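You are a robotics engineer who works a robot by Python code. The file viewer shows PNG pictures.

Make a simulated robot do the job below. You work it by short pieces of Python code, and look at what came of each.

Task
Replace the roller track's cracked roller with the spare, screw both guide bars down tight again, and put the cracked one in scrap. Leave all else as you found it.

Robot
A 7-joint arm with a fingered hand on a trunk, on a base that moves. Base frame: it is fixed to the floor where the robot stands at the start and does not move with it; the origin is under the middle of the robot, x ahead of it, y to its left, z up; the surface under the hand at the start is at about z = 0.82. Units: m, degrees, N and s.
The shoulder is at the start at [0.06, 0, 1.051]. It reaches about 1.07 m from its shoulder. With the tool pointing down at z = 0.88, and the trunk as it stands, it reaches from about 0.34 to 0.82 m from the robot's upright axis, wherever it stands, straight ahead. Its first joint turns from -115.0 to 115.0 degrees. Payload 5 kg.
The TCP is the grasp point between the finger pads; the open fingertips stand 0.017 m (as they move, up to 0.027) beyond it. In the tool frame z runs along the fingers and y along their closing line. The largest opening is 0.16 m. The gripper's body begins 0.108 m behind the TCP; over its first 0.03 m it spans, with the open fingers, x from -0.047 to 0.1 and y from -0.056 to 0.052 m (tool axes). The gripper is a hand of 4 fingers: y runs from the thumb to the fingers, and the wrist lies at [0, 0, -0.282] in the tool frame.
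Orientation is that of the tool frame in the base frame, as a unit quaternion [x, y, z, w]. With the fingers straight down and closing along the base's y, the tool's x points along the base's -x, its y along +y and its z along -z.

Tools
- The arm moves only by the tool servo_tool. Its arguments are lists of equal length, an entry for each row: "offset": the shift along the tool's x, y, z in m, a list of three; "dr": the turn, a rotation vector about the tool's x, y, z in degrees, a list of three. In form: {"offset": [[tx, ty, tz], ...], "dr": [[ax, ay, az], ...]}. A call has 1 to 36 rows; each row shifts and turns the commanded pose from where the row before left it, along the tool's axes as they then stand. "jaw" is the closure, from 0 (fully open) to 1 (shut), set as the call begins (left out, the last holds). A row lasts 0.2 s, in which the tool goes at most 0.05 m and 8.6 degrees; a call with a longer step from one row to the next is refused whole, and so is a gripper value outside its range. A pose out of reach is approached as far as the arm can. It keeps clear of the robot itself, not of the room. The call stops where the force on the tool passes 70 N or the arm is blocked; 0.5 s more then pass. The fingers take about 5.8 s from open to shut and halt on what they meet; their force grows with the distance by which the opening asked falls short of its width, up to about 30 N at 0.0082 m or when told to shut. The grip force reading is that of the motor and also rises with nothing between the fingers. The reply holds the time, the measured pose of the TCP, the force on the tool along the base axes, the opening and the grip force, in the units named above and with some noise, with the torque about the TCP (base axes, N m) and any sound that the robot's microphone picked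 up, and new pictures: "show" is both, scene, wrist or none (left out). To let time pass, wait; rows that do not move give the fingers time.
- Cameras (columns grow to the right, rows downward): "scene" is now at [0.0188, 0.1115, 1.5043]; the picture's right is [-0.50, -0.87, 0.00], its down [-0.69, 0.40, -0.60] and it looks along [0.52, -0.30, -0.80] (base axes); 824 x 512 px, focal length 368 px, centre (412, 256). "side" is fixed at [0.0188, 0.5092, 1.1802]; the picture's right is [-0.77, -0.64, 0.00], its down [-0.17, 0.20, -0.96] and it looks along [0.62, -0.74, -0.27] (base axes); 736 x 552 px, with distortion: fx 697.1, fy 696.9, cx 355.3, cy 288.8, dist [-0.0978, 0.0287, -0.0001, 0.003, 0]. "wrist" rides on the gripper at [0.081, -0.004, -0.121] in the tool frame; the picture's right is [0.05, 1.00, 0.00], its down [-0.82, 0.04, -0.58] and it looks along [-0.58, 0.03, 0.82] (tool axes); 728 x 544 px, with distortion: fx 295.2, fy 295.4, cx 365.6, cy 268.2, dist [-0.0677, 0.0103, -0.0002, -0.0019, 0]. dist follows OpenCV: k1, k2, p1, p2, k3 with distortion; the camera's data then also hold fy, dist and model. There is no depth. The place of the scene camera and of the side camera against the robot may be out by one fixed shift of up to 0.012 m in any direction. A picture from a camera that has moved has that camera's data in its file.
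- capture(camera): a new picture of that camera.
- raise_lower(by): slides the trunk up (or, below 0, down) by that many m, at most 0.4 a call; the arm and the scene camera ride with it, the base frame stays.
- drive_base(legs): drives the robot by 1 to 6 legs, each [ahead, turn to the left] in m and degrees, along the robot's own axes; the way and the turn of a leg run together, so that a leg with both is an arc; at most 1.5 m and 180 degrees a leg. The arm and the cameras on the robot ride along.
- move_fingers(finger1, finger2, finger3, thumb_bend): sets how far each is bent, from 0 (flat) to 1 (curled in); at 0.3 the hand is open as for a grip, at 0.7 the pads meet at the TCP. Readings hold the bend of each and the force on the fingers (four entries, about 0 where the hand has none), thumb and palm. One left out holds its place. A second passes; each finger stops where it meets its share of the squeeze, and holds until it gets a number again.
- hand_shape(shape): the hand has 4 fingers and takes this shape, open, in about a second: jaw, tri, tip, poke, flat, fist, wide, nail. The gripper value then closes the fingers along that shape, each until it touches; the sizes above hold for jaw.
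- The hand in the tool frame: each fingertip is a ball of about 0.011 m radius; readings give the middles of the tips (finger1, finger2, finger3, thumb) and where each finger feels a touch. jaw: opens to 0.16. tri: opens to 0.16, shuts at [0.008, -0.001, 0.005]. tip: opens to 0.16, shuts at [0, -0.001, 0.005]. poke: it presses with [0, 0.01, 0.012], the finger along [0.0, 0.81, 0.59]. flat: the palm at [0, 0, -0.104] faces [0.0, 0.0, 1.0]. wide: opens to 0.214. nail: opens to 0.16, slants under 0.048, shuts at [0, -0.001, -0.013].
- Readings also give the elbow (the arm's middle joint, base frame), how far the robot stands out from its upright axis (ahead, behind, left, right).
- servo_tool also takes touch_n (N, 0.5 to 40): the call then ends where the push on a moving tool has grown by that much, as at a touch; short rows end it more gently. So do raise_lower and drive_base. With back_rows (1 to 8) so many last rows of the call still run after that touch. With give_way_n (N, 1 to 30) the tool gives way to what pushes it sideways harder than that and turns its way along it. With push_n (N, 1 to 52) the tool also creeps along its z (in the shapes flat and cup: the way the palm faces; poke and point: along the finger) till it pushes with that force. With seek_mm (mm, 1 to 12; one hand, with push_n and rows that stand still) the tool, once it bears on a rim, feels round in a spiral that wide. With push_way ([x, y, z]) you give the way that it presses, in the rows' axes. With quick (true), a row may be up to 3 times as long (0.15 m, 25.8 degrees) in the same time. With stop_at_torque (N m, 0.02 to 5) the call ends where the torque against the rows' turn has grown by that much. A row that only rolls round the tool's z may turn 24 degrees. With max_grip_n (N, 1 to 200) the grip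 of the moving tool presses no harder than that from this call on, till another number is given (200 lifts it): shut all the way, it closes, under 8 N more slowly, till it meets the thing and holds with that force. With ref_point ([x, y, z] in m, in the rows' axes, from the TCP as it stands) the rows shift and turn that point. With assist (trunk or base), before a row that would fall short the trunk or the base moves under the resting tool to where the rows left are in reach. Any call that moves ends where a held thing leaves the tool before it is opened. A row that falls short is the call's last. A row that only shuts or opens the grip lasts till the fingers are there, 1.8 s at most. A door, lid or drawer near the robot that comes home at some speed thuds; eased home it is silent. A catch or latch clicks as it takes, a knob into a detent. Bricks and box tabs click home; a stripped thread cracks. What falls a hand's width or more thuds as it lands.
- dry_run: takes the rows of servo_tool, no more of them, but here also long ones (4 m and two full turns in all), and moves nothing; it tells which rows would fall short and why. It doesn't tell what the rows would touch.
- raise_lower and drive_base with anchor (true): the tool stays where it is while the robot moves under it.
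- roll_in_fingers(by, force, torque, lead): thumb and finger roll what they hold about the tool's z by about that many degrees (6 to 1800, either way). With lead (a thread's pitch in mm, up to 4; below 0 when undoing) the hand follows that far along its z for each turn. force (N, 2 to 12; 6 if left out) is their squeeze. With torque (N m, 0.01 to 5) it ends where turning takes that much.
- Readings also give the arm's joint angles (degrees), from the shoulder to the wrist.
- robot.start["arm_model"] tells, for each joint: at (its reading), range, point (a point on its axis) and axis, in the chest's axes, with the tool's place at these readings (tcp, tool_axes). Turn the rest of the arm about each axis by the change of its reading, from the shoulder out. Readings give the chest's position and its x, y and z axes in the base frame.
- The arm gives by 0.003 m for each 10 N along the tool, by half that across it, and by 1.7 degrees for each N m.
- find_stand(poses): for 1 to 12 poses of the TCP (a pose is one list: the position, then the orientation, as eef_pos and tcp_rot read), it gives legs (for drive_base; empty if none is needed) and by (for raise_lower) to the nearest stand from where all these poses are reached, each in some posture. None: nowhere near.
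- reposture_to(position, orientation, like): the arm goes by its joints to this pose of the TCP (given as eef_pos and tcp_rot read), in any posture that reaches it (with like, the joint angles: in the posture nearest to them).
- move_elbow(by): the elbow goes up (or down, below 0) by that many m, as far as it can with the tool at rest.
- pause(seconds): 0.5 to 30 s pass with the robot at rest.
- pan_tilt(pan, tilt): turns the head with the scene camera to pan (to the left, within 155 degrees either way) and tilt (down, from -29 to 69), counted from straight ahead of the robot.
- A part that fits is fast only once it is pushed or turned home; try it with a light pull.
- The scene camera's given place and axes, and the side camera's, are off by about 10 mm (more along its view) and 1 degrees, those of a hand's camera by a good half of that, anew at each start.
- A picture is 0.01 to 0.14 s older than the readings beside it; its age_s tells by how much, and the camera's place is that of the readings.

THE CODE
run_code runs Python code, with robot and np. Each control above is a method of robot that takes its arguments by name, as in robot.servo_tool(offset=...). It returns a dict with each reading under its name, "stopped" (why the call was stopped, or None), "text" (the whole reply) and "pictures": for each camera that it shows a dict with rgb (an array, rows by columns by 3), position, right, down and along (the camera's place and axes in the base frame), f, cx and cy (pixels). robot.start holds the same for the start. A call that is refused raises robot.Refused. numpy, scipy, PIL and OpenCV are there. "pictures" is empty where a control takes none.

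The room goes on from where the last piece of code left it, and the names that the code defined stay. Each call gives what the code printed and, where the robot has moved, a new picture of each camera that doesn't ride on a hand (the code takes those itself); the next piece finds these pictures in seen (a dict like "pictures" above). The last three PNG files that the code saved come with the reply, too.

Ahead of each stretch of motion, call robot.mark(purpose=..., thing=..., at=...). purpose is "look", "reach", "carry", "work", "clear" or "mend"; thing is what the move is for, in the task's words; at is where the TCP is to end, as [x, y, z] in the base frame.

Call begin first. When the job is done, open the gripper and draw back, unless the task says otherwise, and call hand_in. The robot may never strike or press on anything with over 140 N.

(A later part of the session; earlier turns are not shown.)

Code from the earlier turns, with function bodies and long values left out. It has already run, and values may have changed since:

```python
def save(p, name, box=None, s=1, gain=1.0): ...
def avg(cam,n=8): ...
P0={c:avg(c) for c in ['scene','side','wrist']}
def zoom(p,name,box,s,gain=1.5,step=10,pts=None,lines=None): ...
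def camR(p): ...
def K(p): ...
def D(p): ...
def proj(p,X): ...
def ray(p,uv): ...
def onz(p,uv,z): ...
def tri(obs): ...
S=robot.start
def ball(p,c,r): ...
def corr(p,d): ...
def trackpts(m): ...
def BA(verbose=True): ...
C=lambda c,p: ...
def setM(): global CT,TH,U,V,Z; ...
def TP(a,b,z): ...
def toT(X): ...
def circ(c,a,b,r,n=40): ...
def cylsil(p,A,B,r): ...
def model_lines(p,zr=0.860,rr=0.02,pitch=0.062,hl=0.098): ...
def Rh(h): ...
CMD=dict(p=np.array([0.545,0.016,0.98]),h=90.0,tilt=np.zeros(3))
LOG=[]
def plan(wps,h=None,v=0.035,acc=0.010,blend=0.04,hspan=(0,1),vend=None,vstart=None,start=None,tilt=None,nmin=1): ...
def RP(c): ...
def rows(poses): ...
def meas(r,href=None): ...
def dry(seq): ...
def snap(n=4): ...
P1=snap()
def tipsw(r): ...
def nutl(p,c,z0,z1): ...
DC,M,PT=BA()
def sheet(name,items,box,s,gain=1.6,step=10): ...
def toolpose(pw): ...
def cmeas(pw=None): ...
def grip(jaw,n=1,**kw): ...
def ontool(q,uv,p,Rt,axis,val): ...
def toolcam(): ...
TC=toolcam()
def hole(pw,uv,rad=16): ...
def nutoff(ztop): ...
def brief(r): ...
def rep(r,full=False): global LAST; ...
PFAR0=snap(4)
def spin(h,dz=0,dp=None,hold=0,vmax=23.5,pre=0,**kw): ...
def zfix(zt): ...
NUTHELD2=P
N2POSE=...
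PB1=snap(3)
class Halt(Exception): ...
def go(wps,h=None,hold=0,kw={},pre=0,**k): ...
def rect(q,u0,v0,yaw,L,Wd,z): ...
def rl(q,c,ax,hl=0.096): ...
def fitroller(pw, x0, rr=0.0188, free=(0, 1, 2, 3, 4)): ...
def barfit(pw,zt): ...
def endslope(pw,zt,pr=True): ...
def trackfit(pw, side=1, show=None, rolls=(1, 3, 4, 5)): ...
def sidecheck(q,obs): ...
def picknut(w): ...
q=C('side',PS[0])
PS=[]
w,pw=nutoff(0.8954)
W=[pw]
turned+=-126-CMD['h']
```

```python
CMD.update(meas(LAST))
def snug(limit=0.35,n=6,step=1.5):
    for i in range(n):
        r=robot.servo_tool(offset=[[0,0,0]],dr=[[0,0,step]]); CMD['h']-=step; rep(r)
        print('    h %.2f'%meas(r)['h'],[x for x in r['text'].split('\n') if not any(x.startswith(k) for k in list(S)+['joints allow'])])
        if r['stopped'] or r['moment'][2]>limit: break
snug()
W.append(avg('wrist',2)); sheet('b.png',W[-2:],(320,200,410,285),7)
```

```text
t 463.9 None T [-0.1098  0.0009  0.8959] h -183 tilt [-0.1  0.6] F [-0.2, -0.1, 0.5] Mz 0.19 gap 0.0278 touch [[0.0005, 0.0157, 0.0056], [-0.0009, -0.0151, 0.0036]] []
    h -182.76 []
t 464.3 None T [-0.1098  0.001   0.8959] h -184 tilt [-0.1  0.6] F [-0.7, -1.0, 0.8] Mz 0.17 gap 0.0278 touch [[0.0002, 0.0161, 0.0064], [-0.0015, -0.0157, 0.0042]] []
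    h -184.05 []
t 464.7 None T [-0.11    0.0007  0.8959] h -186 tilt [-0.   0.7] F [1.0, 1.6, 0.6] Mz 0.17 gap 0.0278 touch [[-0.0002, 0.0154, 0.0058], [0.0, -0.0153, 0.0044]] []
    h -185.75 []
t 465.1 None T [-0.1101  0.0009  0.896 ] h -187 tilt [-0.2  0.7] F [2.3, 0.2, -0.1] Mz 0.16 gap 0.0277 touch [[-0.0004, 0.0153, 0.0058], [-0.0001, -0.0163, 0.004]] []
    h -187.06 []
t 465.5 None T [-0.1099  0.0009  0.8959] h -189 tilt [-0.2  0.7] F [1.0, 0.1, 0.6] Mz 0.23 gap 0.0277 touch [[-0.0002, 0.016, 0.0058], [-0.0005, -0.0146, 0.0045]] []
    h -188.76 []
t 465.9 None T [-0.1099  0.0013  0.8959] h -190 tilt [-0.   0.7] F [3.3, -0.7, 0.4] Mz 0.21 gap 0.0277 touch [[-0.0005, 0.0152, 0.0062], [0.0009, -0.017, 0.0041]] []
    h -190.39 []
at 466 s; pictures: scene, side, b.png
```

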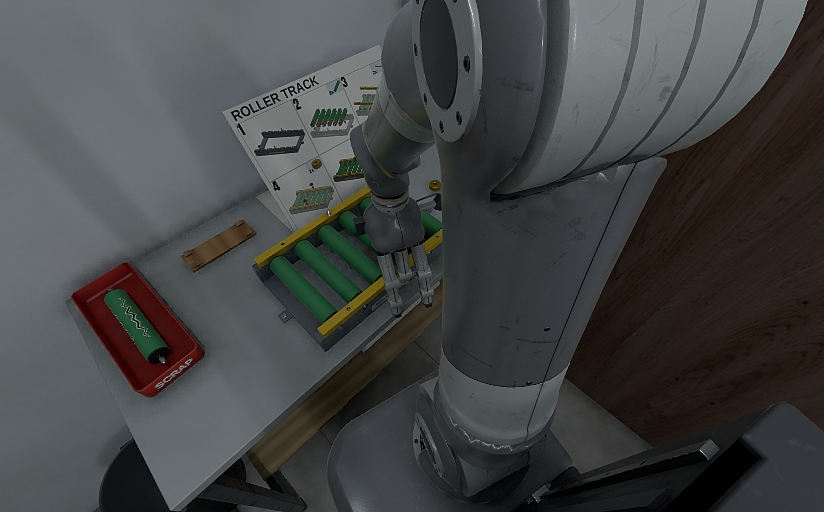

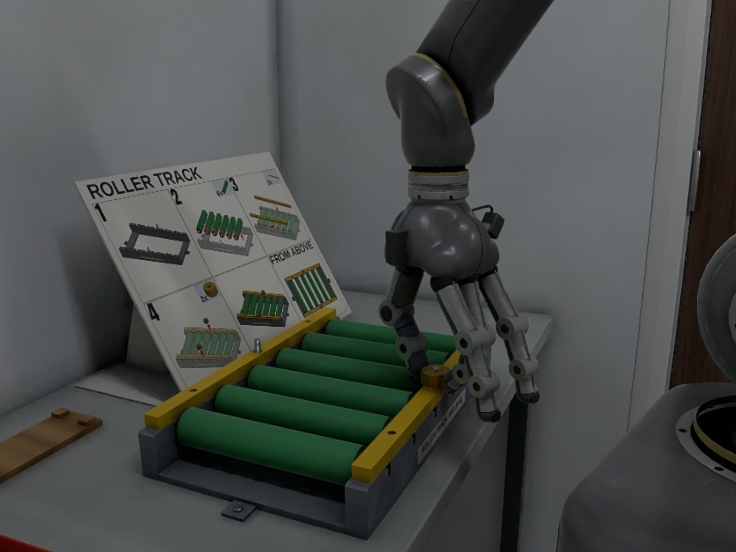

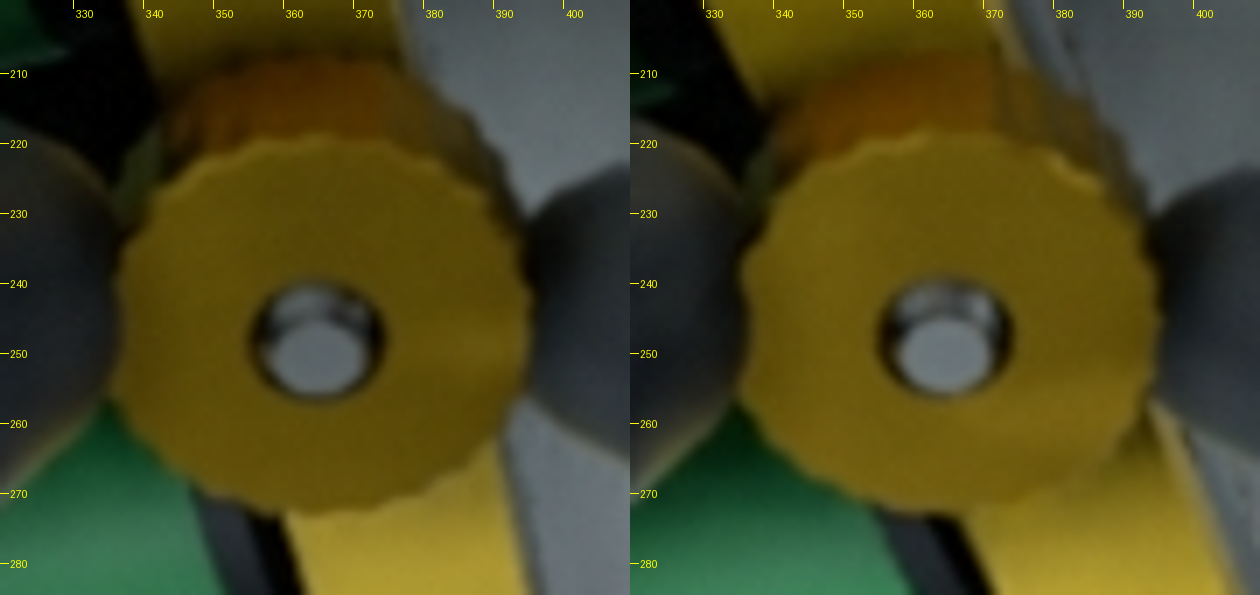

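```python
grip(0.74)
go([CMD['p']+0.0016*Z],-130,tilt=[0,0,0],v=0.01,acc=0.01)
w,pw=nutoff(0.8953); W=[pw]
spin(-152,dp=0.6*np.clip(w,-.002,.002),pre=1,jaw=0.88,max_grip_n=24,stop_at_torque=0.42,vmax=3,hold=2); turned+=-130-CMD['h']
print(turned,LAST['moment'],LAST['finger forces'],[x for x in LAST['text'].split('\n') if not any(x.startswith(k) for k in list(S)+['joints allow'])])
W.append(avg('wrist',2)); sheet('b.png',W,(320,200,410,285),7)
```

```text
t 467.4 None T [-0.1112  0.0024  0.8972] h -191 tilt [-0.1  0.7] F [0.96, -0.18, 0.28] Mz 0.03 gap 0.0421 touch [] []
t 469.5 None T [-0.1115  0.0006  0.8976] h -130 tilt [0.2 0.3] F [-0.3, 0.3, 0.5] Mz -0.02 gap 0.0421 touch [] []
   hole [363.1 246.6] area 254 zt 0.0026 world off mm [0.2 0.5 0. ]
t 475.5 None T [-0.1116  0.0012  0.8975] h -151 tilt [0.1 0.1] F [-0.25, -0.3, -0.02] Mz 0.36 gap 0.0282 touch [[-0.0009, 0.0144, 0.0045], [0.0018, -0.0158, 0.0025]] []
1522.458957863925 [-0.04, 0.05, 0.36] [0.0, 23.1, 0.0, 0.1, 22.7, 0.0] ['mean force: [-0.25, -0.3, -0.02]']
at 476 s; pictures: scene, side, b.png
```

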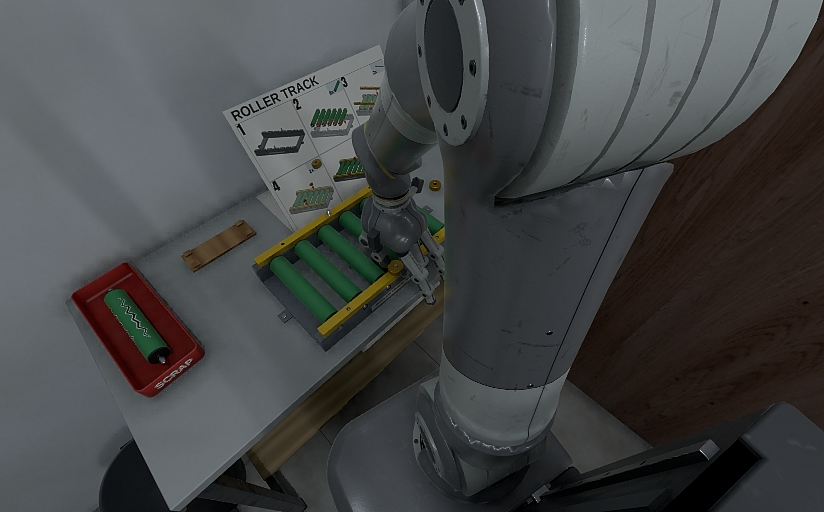

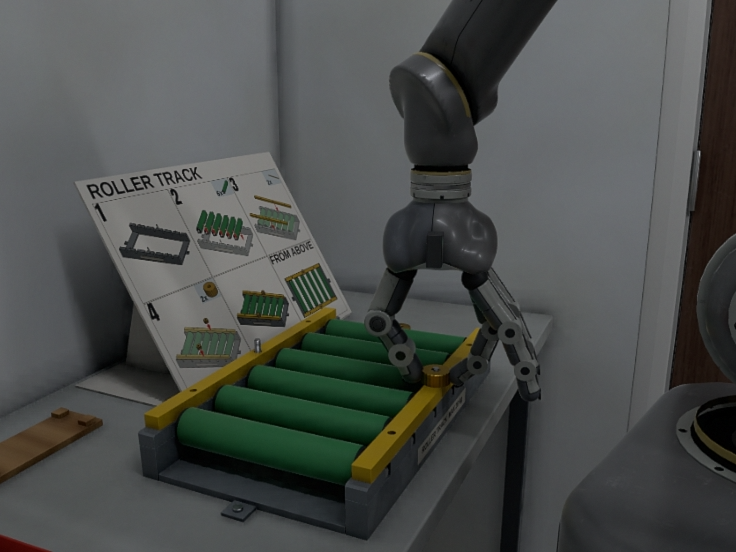

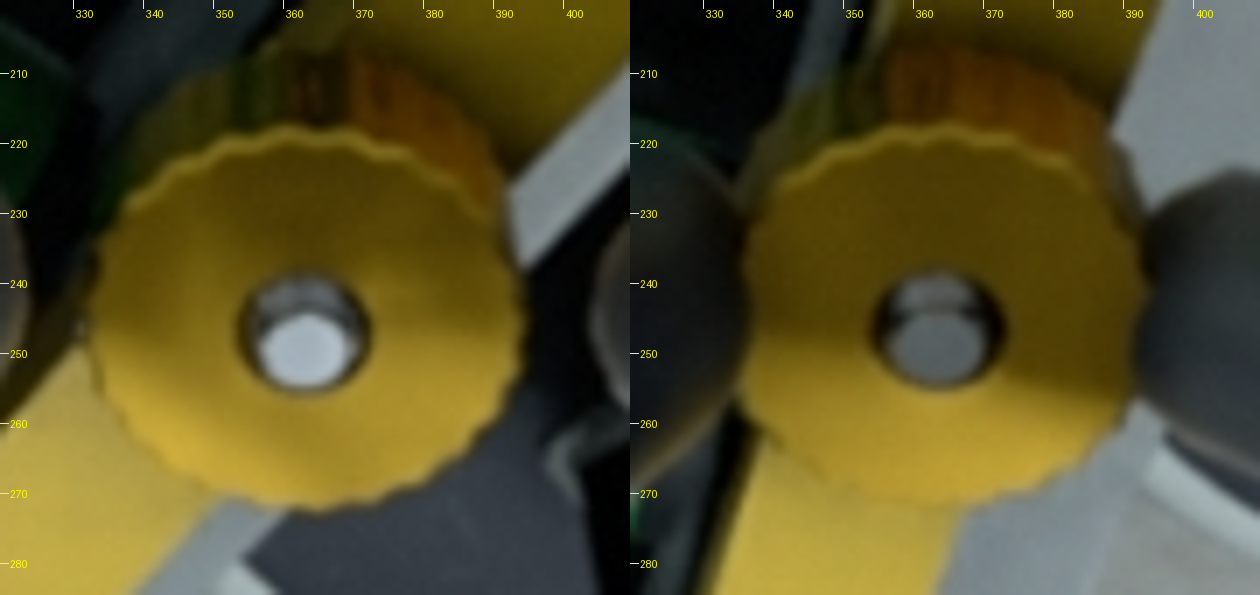

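```python
spin(-162,vmax=2.5,hold=1)
print(LAST['moment'],[x for x in LAST['text'].split('\n') if not any(x.startswith(k) for k in list(S)+['joints allow'])])
assert not LAST['stopped'] and LAST['moment'][2]>0.33
robot.mark(purpose='clear',thing='nut of the near guide bar',at=(CMD['p']+0.045*Z).tolist())
grip(0.72)
NP2=0.5*(N2POSE['p']+TP(0.0401,-0.29,0.8377))+np.array([0.0005,0.0005,0]); print(toT(NP2),toT(onz(C('scene',PB1['scene']),(434.7,182.7),0.8324)))
robot.mark(purpose='reach',thing='nut of the far guide bar',at=NP2.tolist())
CMD['p']=0.5*(np.array(LAST['eef_pos'])+cmeas()['p']); p=CMD['p'].copy()
go([[p[0],p[1],0.945],[NP2[0],NP2[1],0.945],[NP2[0],NP2[1],0.858]],-85,v=0.03,acc=0.006,blend=[0.02,0.03],hspan=(0.1,0.8),jaw=0.70)
w,pw=nutoff(0.8324)
zoom(pw,'a.png',(0,0,728,544),1.5,1.5,40)
sheet('b.png',[P0['side'],avg('side',4)],(335,320,500,495),4)
```

```text
t 476.8 None T [-0.1124  0.0005  0.8974] h -161 tilt [-0.1  0.4] F [-4.3, 0.3, 0.1] Mz 0.54 gap 0.0281 touch [[-0.0012, 0.0155, 0.0049], [0.0013, -0.0159, 0.0023]] []
[-0.03, 0.07, 0.54] []
t 478.9 None T [-0.1103  0.0013  0.8992] h -162 tilt [-0.   0.2] F [-0.44, -0.49, -0.5] Mz 0.0 gap 0.0463 touch [] []
[ 0.0415 -0.2901  0.8385] [ 0.0436 -0.2882  0.8324]
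t 483.4 None T [ 0.0405 -0.2894  0.8579] h -85 tilt [ 0.2 -0.1] F [-0.8, -0.2, -0.1] Mz 0.0 gap 0.0494 touch [] []
   hole [358.3 221.8] area 175 zt 0.0256 world off mm [1.3 3.5 0. ]
at 483 s; pictures: scene, side, a.png, b.png
```

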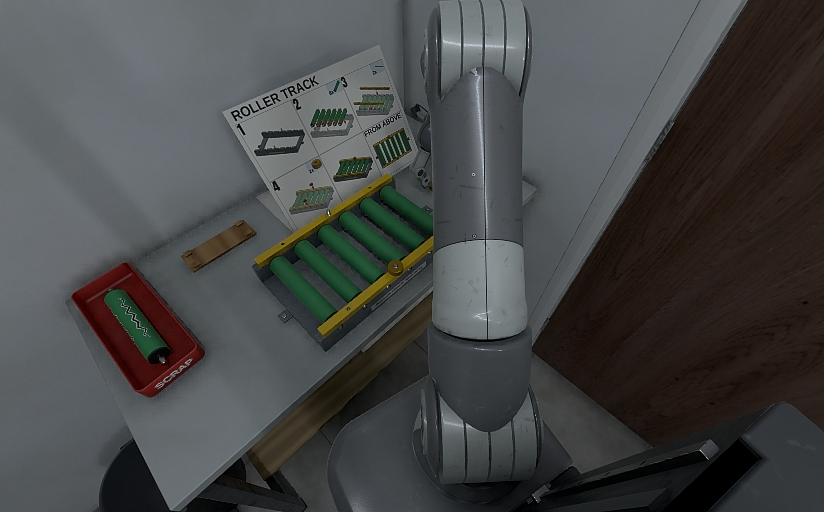

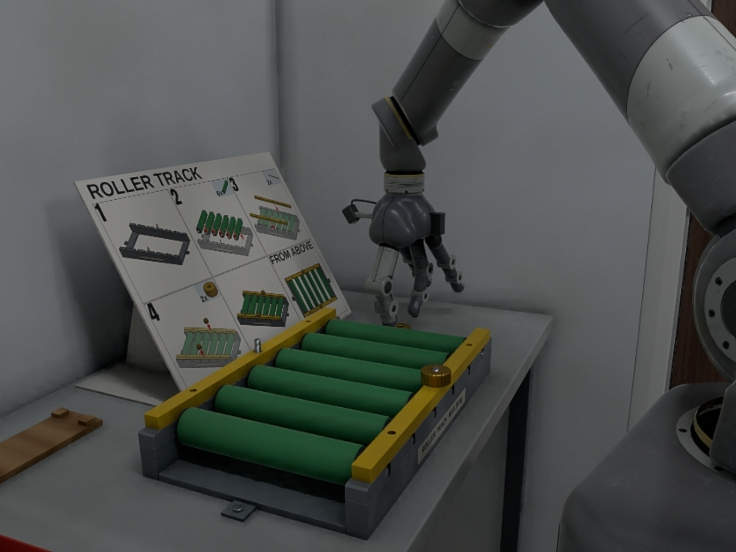

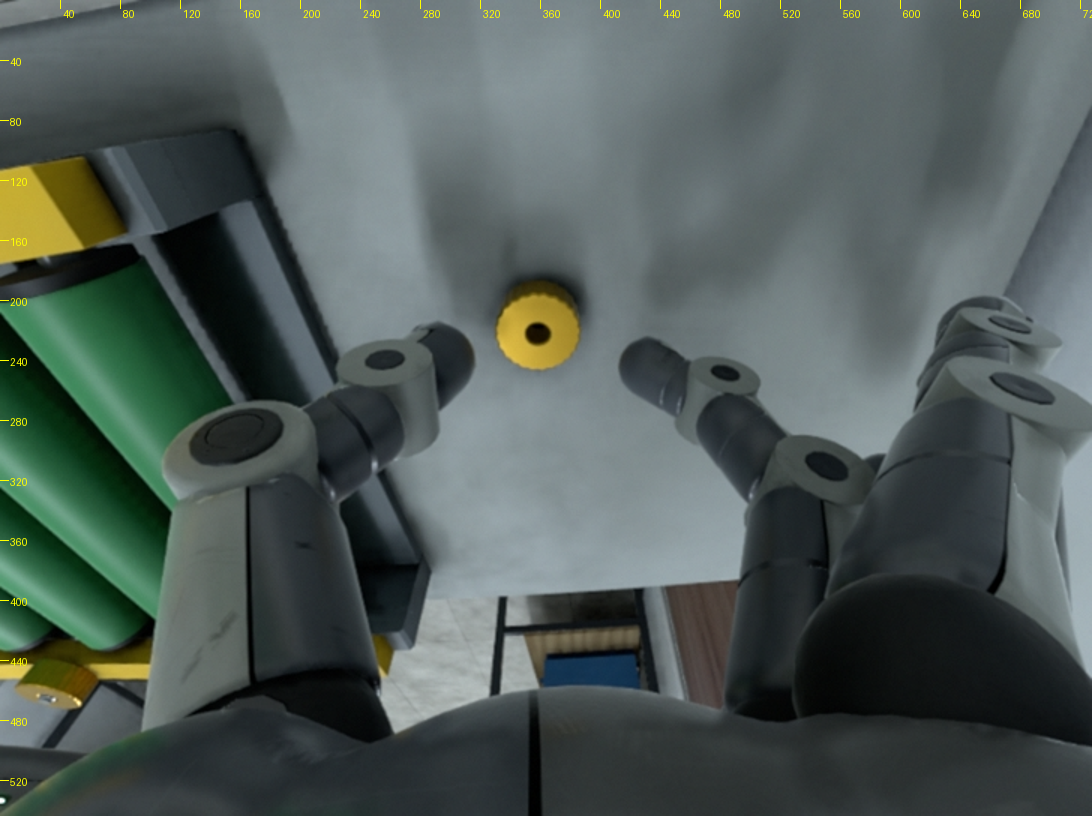

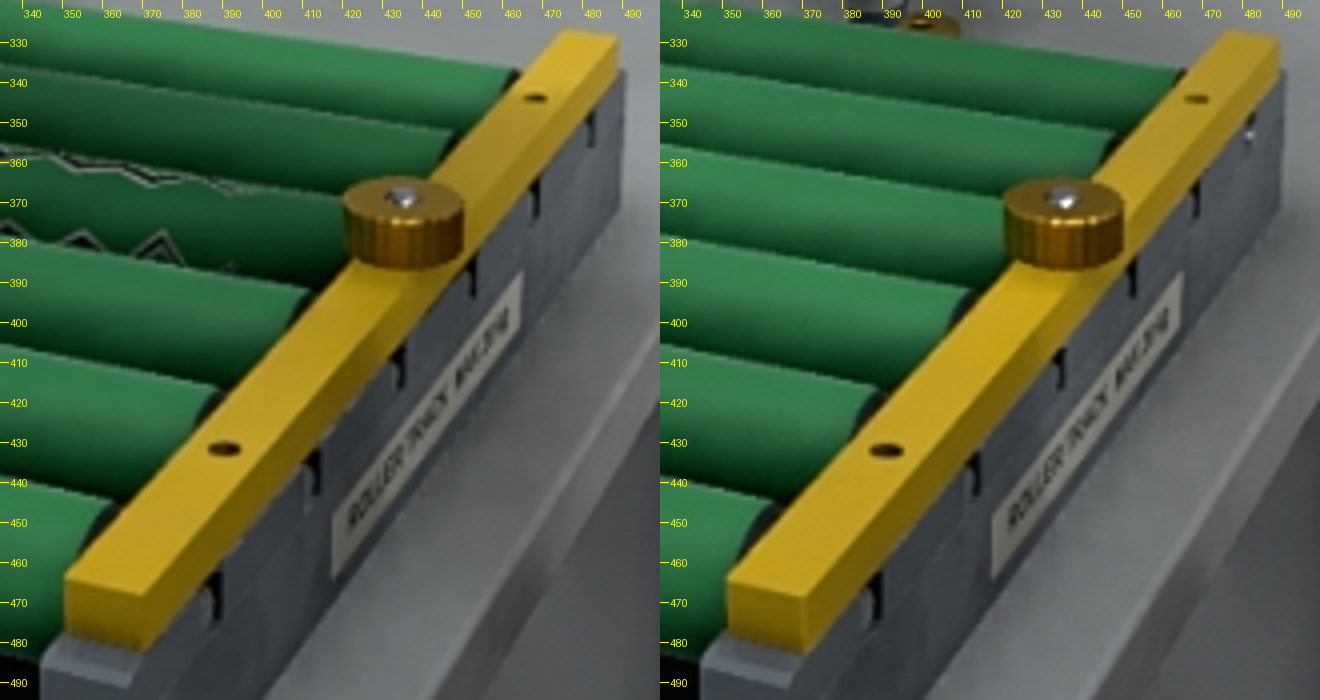

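```python
W=picknut(w)
robot.mark(purpose='carry',thing='nut of the far guide bar',at=TP(M[4],0,0.906).tolist())
go([CMD['p']+0.02*Z],v=0.006,acc=0.002)
W.append(avg('wrist',3)); u1,_=hole(W[-1],(363,244)); print(u1); assert np.abs(u1-[364,244]).max()<5 and LAST['finger_gap']>0.025
a=onz(TC,u1,0.0058); T=TP(0.1104,0.0014,0.9145)-Rh(-100).apply(a)
p=CMD['p'].copy()
go([[p[0],p[1],0.945],[T[0],T[1],0.945],T],-100,v=0.028,acc=0.005,blend=[0.03,0.02],hspan=(0.18,0.92))
PQ1=snap(6)
q,p,R=trackfit(PFAR0['wrist'],1); print('stud',toT(onz(q,(363.3,249.2),0.8963)))
q,p,R=trackfit(NUTHELD2['wrist'],1); print('nut as it came off',toT(p+R.apply(onz(TC,(364.6,248),0.002))))
q,p,R=trackfit(PQ1['wrist'],1); u1,_=hole(PQ1['wrist'],(363,244)); print(u1,'nut',toT(p+R.apply(onz(TC,u1,0.0058))))
q=C('side',PQ1['side'])
sheet('a.png',[(NUTHELD2['side'],nutl(q,PT['fs'],0.9005,0.9145)),q,(q,nutl(q,PT['fs'],0.9005,0.9145))],(237,312,279,360),11)
sheet('b.png',[NUTHELD2['wrist'],PQ1['wrist']],(250,165,490,300),5,1.8)
```

```text
t 486.1 stopped in row 11: the force on the tool changed by as much as was asked; the commanded pose now lies on the row's line, as far along as the tool got T [ 0.0401 -0.289   0.8386] h -85 tilt [ 0.1 -0.1] F [-1.8, 0.1, 1.8] Mz 0.0 gap 0.0415 touch [[-0.0005, 0.0301, 0.0186]] []
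   hole [361.  240.6] area 211 zt 0.0072 world off mm [0.4 1.7 0. ]
t 488.2 None T [ 0.042  -0.2871  0.8365] h -85 tilt [ 0.5 -0.1] F [0.01, 0.53, 2.91] Mz 0.01 gap 0.0296 touch [[0.0028, 0.0154, 0.0055], [-0.0002, -0.0192, 0.008]] []
[0.0, 11.0, 0.0, 0.0, 13.2, 0.1] [[0.0299, 0.0953, 0.0026], [0.0004, 0.0227, 0.0058], [-0.029, 0.0988, 0.0025], [-0.0003, -0.0257, 0.0033]]
t 489.9 None T [ 0.0431 -0.2886  0.8576] h -85 tilt [ 0.2 -0.1] F [-0.6, -0.5, -0.1] Mz 0.04 gap 0.0279 touch [[0.0025, 0.0139, 0.0066], [-0.0002, -0.0174, 0.0054]] []
[363.4688 240.1827]
t 494.2 None T [0.109  0.0031 0.9195] h -100 tilt [0.1 0.1] F [0.7, 0.3, -1.7] Mz 0.0 gap 0.0279 touch [[0.0017, 0.0148, 0.0059], [-0.0003, -0.0174, 0.0052]] []
   fit dU,dV,dZ mm [-1.7  0.1 -0.7] yaw -0.06 n 133 rms 0.55
stud [0.1088 0.0005 0.8963]
   fit dU,dV,dZ mm [-2.8 -0.7 -1.6] yaw 0.00 n 120 rms 0.93
nut as it came off [ 0.1065 -0.0006  0.9139]
   fit dU,dV,dZ mm [-2.2 -0.3 -1.3] yaw -0.00 n 145 rms 0.79
[363.8084 240.4932] nut [ 0.1081 -0.0004  0.913 ]
at 494 s; pictures: scene, side, a.png, b.png
```

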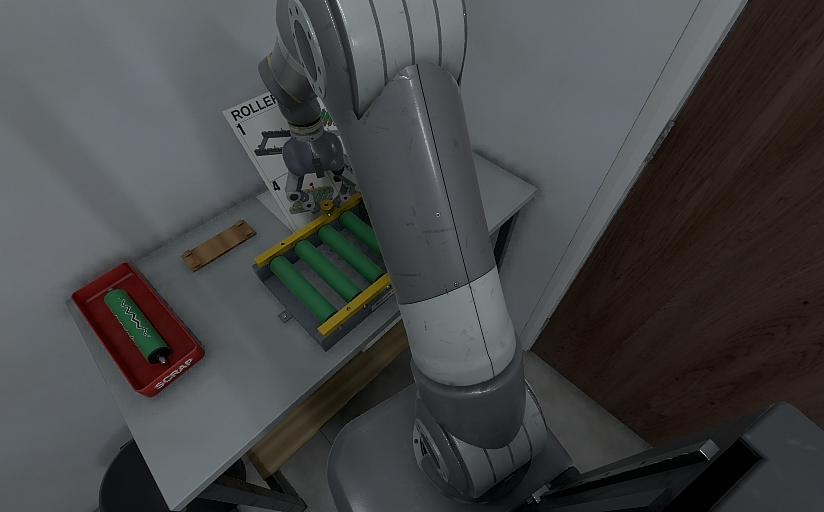

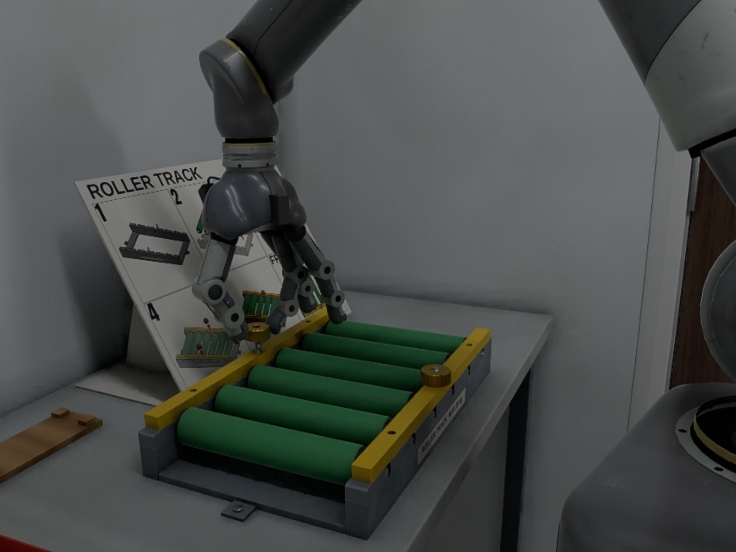

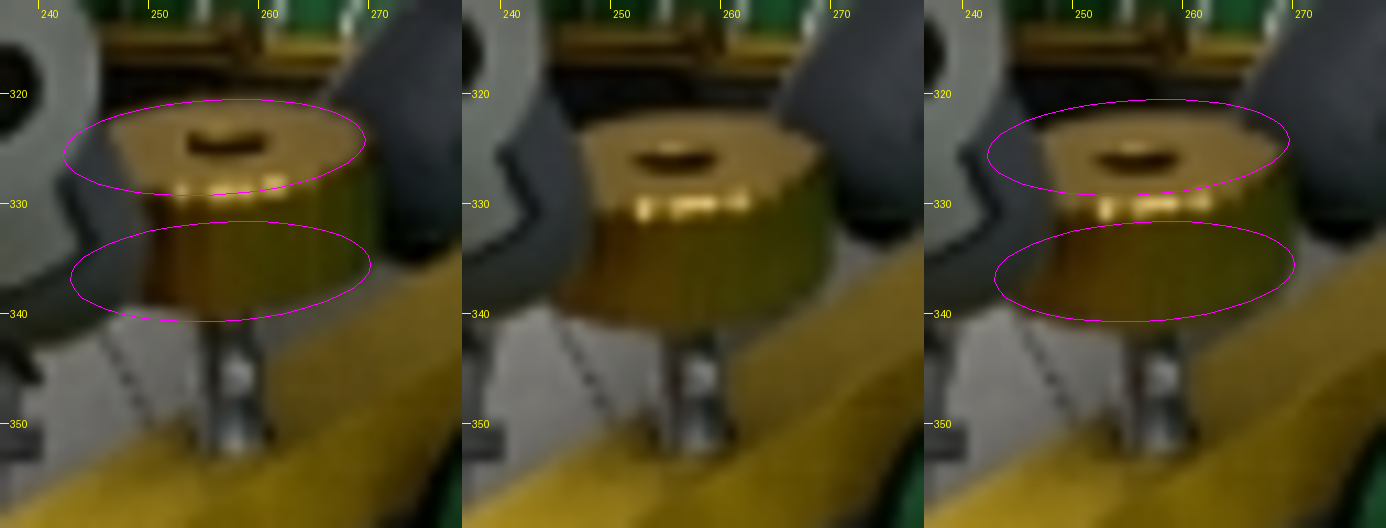

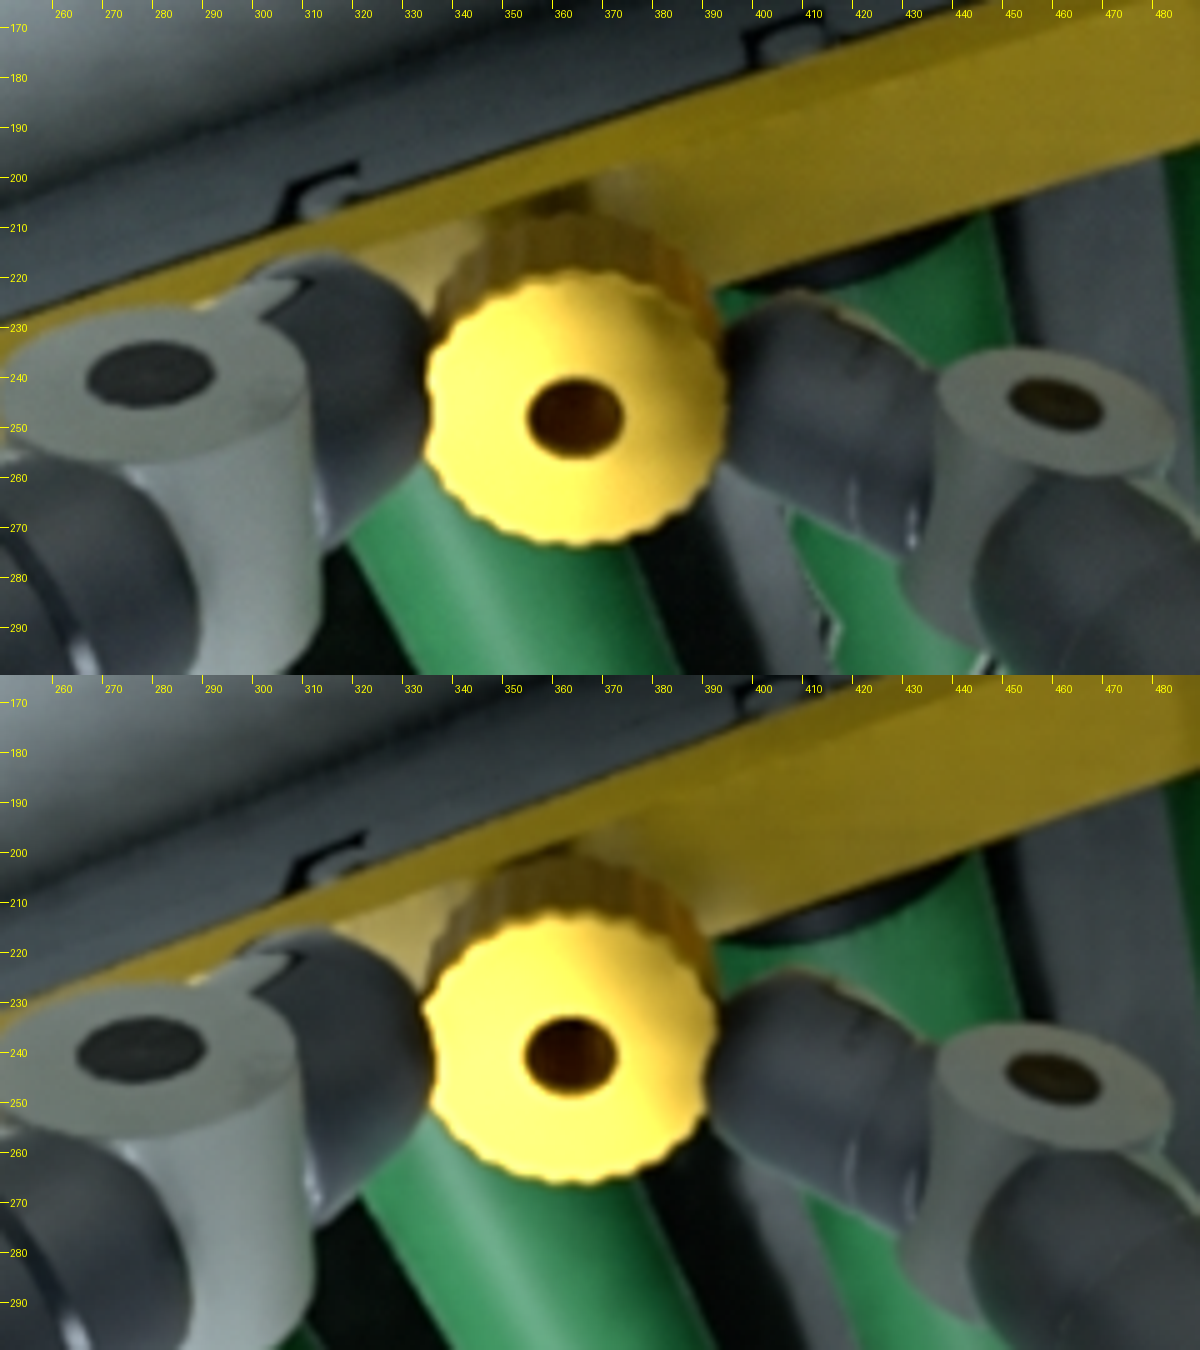

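```python
import inspect
print(CMD, toT(CMD['p']))
print({k:v for k,v in LAST.items() if k not in('pictures','text')})
```

```text
{'p': array([ 0.6067, -0.0159,  0.9203]), 'h': np.float64(-100.0), 'tilt': array([0., 0., 0.])} [0.1087 0.0017 0.9203]
{'stopped': None, 't': 494.2, 'eef_pos': [0.6066, -0.0144, 0.9195], 'tcp_rot': [0.996, -0.087, -0.001, -0.001], 'wrist_force': [0.7, 0.3, -1.7], 'moment': [0.01, 0.01, 0.0], 'finger_gap': 0.0279, 'grasp_force': 13.3, 'shape': 'tip', 'bend': [0.27, 0.64, 0.27, 0.63], 'finger forces': [0.1, 11.4, 0.1, 0.0, 11.6, 0.0], 'fingertips': [[0.0301, 0.0939, 0.0044], [-0.0003, 0.0236, 0.006], [-0.0301, 0.0955, 0.0046], [0.0002, -0.0263, 0.0045]], 'touch': [None, [0.0017, 0.0148, 0.0059], None, [-0.0003, -0.0174, 0.0052]], 'joint angles': [0.7, 24.7, -1.2, 99.0, -17.3, 66.1, 79.9], 'elbow': [0.2576, -0.0041, 1.3836], "joints allow a turn about the tool's z of": [200.0, -280.0], 'trunk travel left (down, up)': [-0.661, 0.329], 'robot x, y, heading': [0.0032, 0.0025, -0.0], 'stands out': [0.714, 0.302, 0.345, 0.345], 'chest position': [-0.0002, -0.0004, 1.0522], 'chest axes': [[1.0, 0.0, -0.0002], [0.0, 1.0, -0.0001], [0.0002, 0.0001, 1.0]], 'head pan, tilt': [-29.8, 52.8]}
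at 494 s; pictures: none, as the robot has not moved
```

```python
robot.mark(purpose='carry',thing='nut of the far guide bar',at=TP(M[4],0,0.906).tolist())
d=0.0003*V+0.0002*U
go([CMD['p']+d-0.0015*Z,CMD['p']+d-0.017*Z],blend=0.0007,v=0.0012,acc=0.002,touch_n=2.5,ok=True)
print(toT(CMD['p']),CMD)
PQ2=snap(4)
```

```text
t 497.4 stopped in row 13: the force on the tool changed by as much as was asked; the commanded pose now lies on the row's line, as far along as the tool got T [0.1087 0.0017 0.9071] h -100 tilt [ 0.1 -0. ] F [2.6, -1.1, -1.4] Mz -0.01 gap 0.0279 touch [[0.0018, 0.0151, 0.0064], [0.0007, -0.0162, 0.0053]] []
[0.1089 0.002  0.9071] {'p': array([ 0.6069, -0.0155,  0.9071]), 'h': np.float64(-100.0), 'tilt': array([0., 0., 0.])}
at 497 s; pictures: scene, side
```

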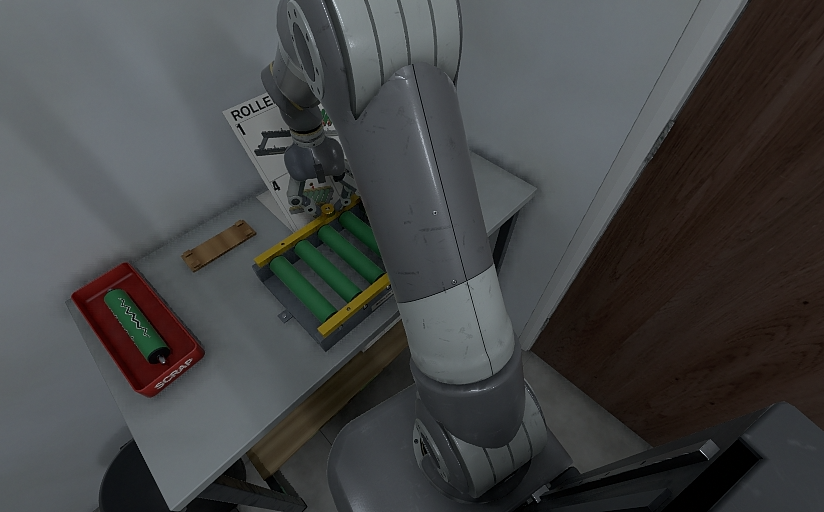

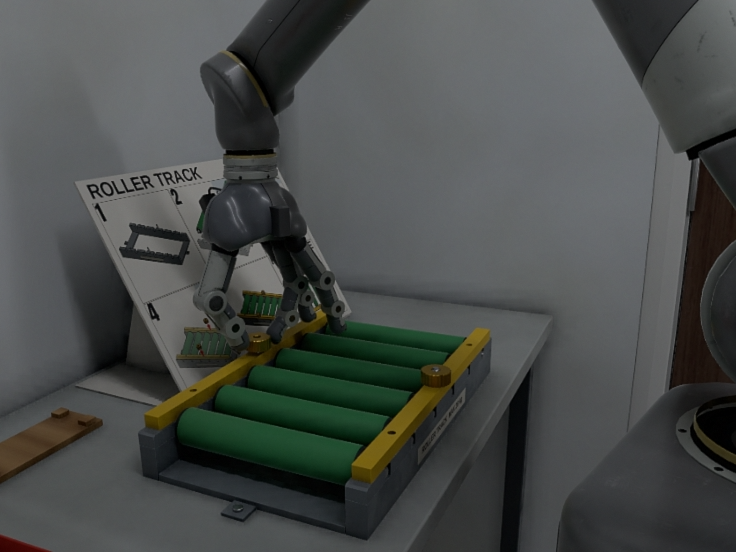

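```python
sheet('/tmp/a.png',[PQ1['side'],PQ2['side'],P0['side']],(237,312,279,368),9)
zoom(PQ2['wrist'],'/tmp/b.png',(290,170,440,320),6,1.6,10)
w,pw=nutoff(0.9010)
print(LAST['text'])
```

```text
   hole [364.7 239.2] area 236 zt 0.0059 world off mm [ 2.1 -0.5  0. ]
t: 497.4
eef_pos: [0.6067, -0.0159, 0.9071]
tcp_rot: [0.996, -0.087, 0.0, -0.001]
wrist_force: [2.6, -1.1, -1.4]
moment: [0.0, -0.02, -0.01]
finger_gap: 0.0279
grasp_force: 13.0
shape: tip
bend: [0.27, 0.64, 0.27, 0.63]
finger forces: [0.0, 11.5, 0.0, 0.1, 11.2, 0.1]
fingertips: [[0.0301, 0.0939, 0.0044], [-0.0003, 0.0236, 0.006], [-0.0301, 0.0955, 0.0046], [0.0002, -0.0263, 0.0045]]
touch: [-, [0.0018, 0.0151, 0.0064], -, [0.0007, -0.0162, 0.0053]]
joint angles: [0.7, 25.5, -1.2, 99.7, -16.6, 64.0, 80.5]
elbow: [0.2635, -0.0019, 1.3843]
joints allow a turn about the tool's z of: [190.0, -280.0]
trunk travel left (down, up): [-0.66, 0.33]
robot x, y, heading: [0.0032, 0.0025, -0.0]
stands out: [0.714, 0.302, 0.345, 0.345]
chest position: [0.0, -0.0006, 1.0522]
chest axes: [[1.0, 0.0, -0.0004], [0.0, 1.0, 0.0001], [0.0004, -0.0001, 1.0]]
head pan, tilt: [-29.8, 52.8]
stopped in row 13: the force on the tool changed by as much as was asked; the commanded pose now lies on the row's line, as far along as the tool got
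at 497 s; pictures: a.png, b.png
```

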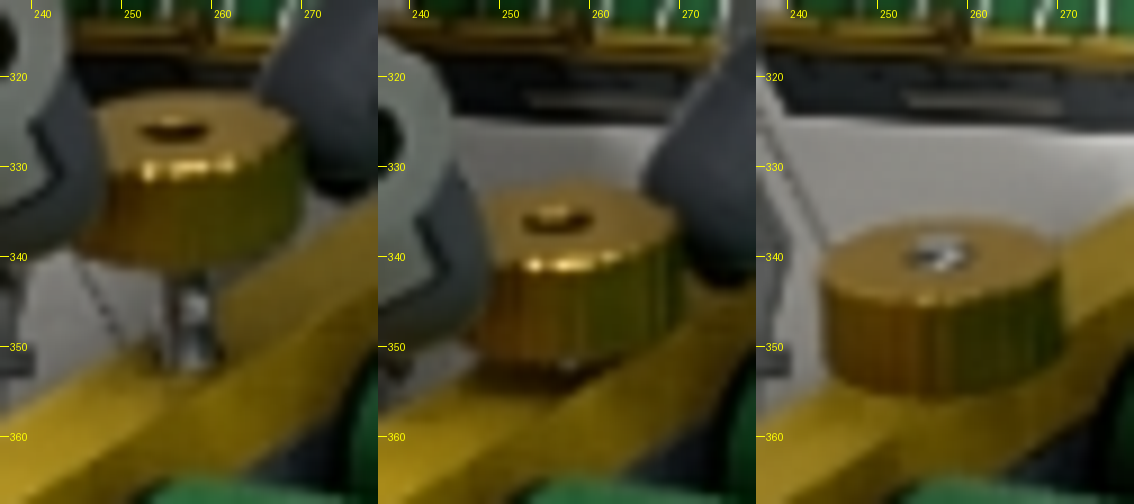

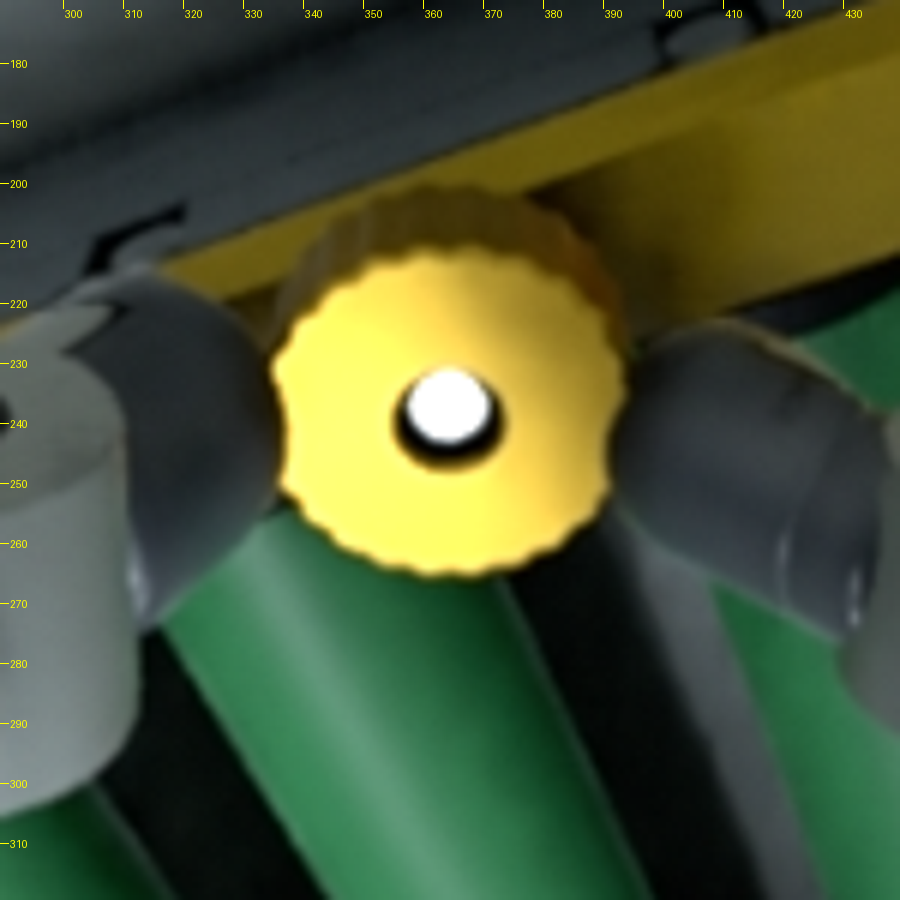

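```python
idx=[i for i,r in enumerate(LOG) if r['stopped'] and 'changed by' in r['stopped']]
print(idx,len(LOG))
for i in range(idx[-2]-1,min(idx[-2]+45,len(LOG))):
    r=LOG[i]; print(i,r['t'],np.round(toT(r['eef_pos']),4),r['wrist_force'],r['moment'],r['finger_gap'],(r['stopped'] or '')[:50])
```

```text
[23, 26, 62, 71, 78, 81, 85, 92, 95, 100, 103, 109, 114, 118, 144, 148] 149
143 483.4 [ 0.0405 -0.2894  0.8579] [-0.8, -0.2, -0.1] [0.0, 0.01, 0.0] 0.0494 
144 486.1 [ 0.0401 -0.289   0.8386] [-1.8, 0.1, 1.8] [-0.03, -0.02, 0.0] 0.0415 stopped in row 11: the force on the tool changed b
145 488.2 [ 0.042  -0.2871  0.8365] [0.0, 0.6, 2.9] [0.12, 0.01, 0.01] 0.0296 
146 489.9 [ 0.0431 -0.2886  0.8576] [-0.6, -0.5, -0.1] [-0.01, 0.01, 0.04] 0.0279 
147 494.2 [0.109  0.0031 0.9195] [0.7, 0.3, -1.7] [0.01, 0.01, 0.0] 0.0279 
148 497.4 [0.1087 0.0017 0.9071] [2.6, -1.1, -1.4] [0.0, -0.02, -0.01] 0.0279 stopped in row 13: the force on the tool changed b
at 497 s; pictures: none, as the robot has not moved
```

```python
for i in range(116,143):
    r=LOG[i]; print(i,r['t'],np.round(toT(r['eef_pos']),4),'h %.0f'%meas(r,href=-60)['h'],r['wrist_force'],r['moment'],r['finger_gap'],(r['stopped'] or '')[:50])
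```

```text
116 396.4 [-0.0687 -0.2865  0.8577] h -60 [-0.2, 0.7, -0.1] [0.02, -0.02, -0.05] 0.029 
117 400.9 [-0.1103  0.0001  0.9198] h 15 [0.5, -1.0, -0.5] [0.0, 0.05, -0.01] 0.0276 
118 404.1 [-0.1113  0.0019  0.9061] h 15 [-0.3, -1.3, 1.4] [-0.01, -0.03, 0.0] 0.0274 stopped in row 14: the force on the tool changed b
119 407.2 [-0.1097  0.0012  0.9061] h -170 [-1.0, -2.6, 3.0] [0.02, 0.04, 0.02] 0.0272 
120 412.1 [-0.1086  0.0024  0.9049] h -230 [0.1, 0.0, 1.0] [0.02, -0.01, -0.01] 0.0416 
121 416.6 [-0.1104  0.0015  0.9028] h -170 [-0.2, 2.7, -0.2] [0.0, 0.02, 0.02] 0.0272 
122 421.0 [-0.1108  0.0023  0.9042] h -230 [-0.4, -0.3, 0.8] [0.0, 0.01, 0.01] 0.0416 
123 425.4 [-0.1108  0.0008  0.9004] h -170 [-3.6, 1.7, 0.0] [0.0, 0.04, 0.0] 0.0275 
124 429.9 [-0.1104  0.0018  0.9051] h -230 [0.4, 0.5, -0.1] [0.01, -0.03, 0.03] 0.0438 
125 434.4 [-0.1117  0.0011  0.9045] h -170 [-0.8, 0.0, 0.5] [0.03, -0.01, 0.03] 0.0283 
126 439.0 [-0.1121  0.0005  0.9043] h -230 [0.0, 0.4, 0.3] [-0.01, -0.01, 0.01] 0.0415 
127 444.4 [-0.1103  0.0011  0.905 ] h -170 [-0.6, 0.3, 0.0] [-0.01, 0.01, 0.06] 0.0274 
128 447.0 [-0.1108  0.0014  0.8989] h -128 [-0.2, 0.0, 0.7] [-0.02, -0.01, 0.01] 0.0421 
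129 453.3 [-0.1113  0.001   0.8985] h -188 [0.1, -0.2, 1.4] [0.03, 0.03, 0.03] 0.0275 
130 455.6 [-0.1117 -0.      0.8967] h -126 [0.0, 0.2, 0.4] [0.02, -0.02, 0.0] 0.0415 
131 463.4 [-0.1099  0.0009  0.896 ] h -181 [1.3, 0.3, -0.1] [-0.02, 0.02, 0.14] 0.0278 stopped in row 25: the torque grew by the amount a
132 463.9 [-0.1098  0.0009  0.8959] h -183 [-0.2, -0.1, 0.5] [-0.02, 0.02, 0.19] 0.0278 
133 464.3 [-0.1098  0.001   0.8959] h -184 [-0.7, -1.0, 0.8] [-0.01, 0.08, 0.17] 0.0278 
134 464.7 [-0.11    0.0007  0.8959] h -186 [1.0, 1.6, 0.6] [-0.01, 0.06, 0.17] 0.0278 
135 465.1 [-0.1101  0.0009  0.896 ] h -187 [2.3, 0.2, -0.1] [-0.02, -0.03, 0.16] 0.0277 
136 465.5 [-0.1099  0.0009  0.8959] h -189 [1.0, 0.1, 0.6] [-0.04, 0.01, 0.23] 0.0277 
137 465.9 [-0.1099  0.0013  0.8959] h -190 [3.3, -0.7, 0.4] [-0.03, -0.01, 0.21] 0.0277 
138 467.4 [-0.1112  0.0024  0.8972] h -191 [0.3, 1.0, -0.8] [0.0, 0.01, 0.03] 0.0421 
139 469.5 [-0.1115  0.0006  0.8976] h -130 [-0.3, 0.3, 0.5] [-0.02, 0.05, -0.02] 0.0421 
140 475.5 [-0.1116  0.0012  0.8975] h -151 [-0.3, -0.6, -3.3] [-0.04, 0.05, 0.36] 0.0282 
141 476.8 [-0.1124  0.0005  0.8974] h -161 [-4.3, 0.3, 0.1] [-0.03, 0.07, 0.54] 0.0281 
142 478.9 [-0.1103  0.0013  0.8992] h -162 [1.3, 0.1, 0.4] [0.01, -0.01, 0.0] 0.0463
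at 497 s; pictures: none, as the robot has not moved
```

```python
robot.mark(purpose='work',thing='nut of the far guide bar',at=TP(M[4],0,0.897).tolist())
a=np.array(onz(TC,(363.8,240.5),0.0058)); a[2]=0; print(a)
spin(-195,dz=-0.0016,dp=0.8*(Rh(CMD['h']).apply(a)-Rh(-195).apply(a))+np.array([0.0002,-0.0002,0]),vmax=15,stop_at_torque=0.15)
turned=95
print(LAST['text'])
PQ3=snap(4)
sheet('/tmp/a.png',[PQ2['side'],PQ3['side'],P0['side']],(237,312,279,368),9)
zoom(PQ3['wrist'],'/tmp/b.png',(290,170,440,320),6,1.6,10)
```

```text
[ 0.0015 -0.0003  0.    ]
t 499.3 None T [0.1109 0.0031 0.9063] h -196 tilt [ 0.4 -0.1] F [2.9, -0.8, 1.1] Mz 0.02 gap 0.0279 touch [[0.0005, 0.0153, 0.0058], [-0.0003, -0.0174, 0.0044]] []
t: 499.3
eef_pos: [0.6085, -0.0139, 0.9063]
tcp_rot: [-0.603, 0.798, 0.002, 0.003]
wrist_force: [2.9, -0.8, 1.1]
moment: [0.0, -0.06, 0.02]
finger_gap: 0.0279
grasp_force: 13.4
shape: tip
bend: [0.27, 0.64, 0.27, 0.63]
finger forces: [0.1, 10.4, 0.0, 0.0, 13.5, 0.0]
fingertips: [[0.0301, 0.0939, 0.0044], [-0.0003, 0.0236, 0.006], [-0.0301, 0.0955, 0.0046], [0.0002, -0.0263, 0.0045]]
touch: [-, [0.0005, 0.0153, 0.0058], -, [-0.0003, -0.0174, 0.0044]]
joint angles: [-16.1, 27.3, -22.6, 99.5, -5.0, 65.2, 166.5]
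elbow: [0.2638, 0.0474, 1.3782]
joints allow a turn about the tool's z of: [100.0, -360.0]
trunk travel left (down, up): [-0.66, 0.33]
robot x, y, heading: [0.0032, 0.0025, -0.0]
stands out: [0.69, 0.302, 0.345, 0.345]
chest position: [0.0, -0.0005, 1.0522]
chest axes: [[1.0, -0.0001, -0.0004], [0.0001, 1.0, 0.0], [0.0004, 0.0, 1.0]]
head pan, tilt: [-29.8, 52.8]
at 499 s; pictures: scene, side, a.png, b.png
```

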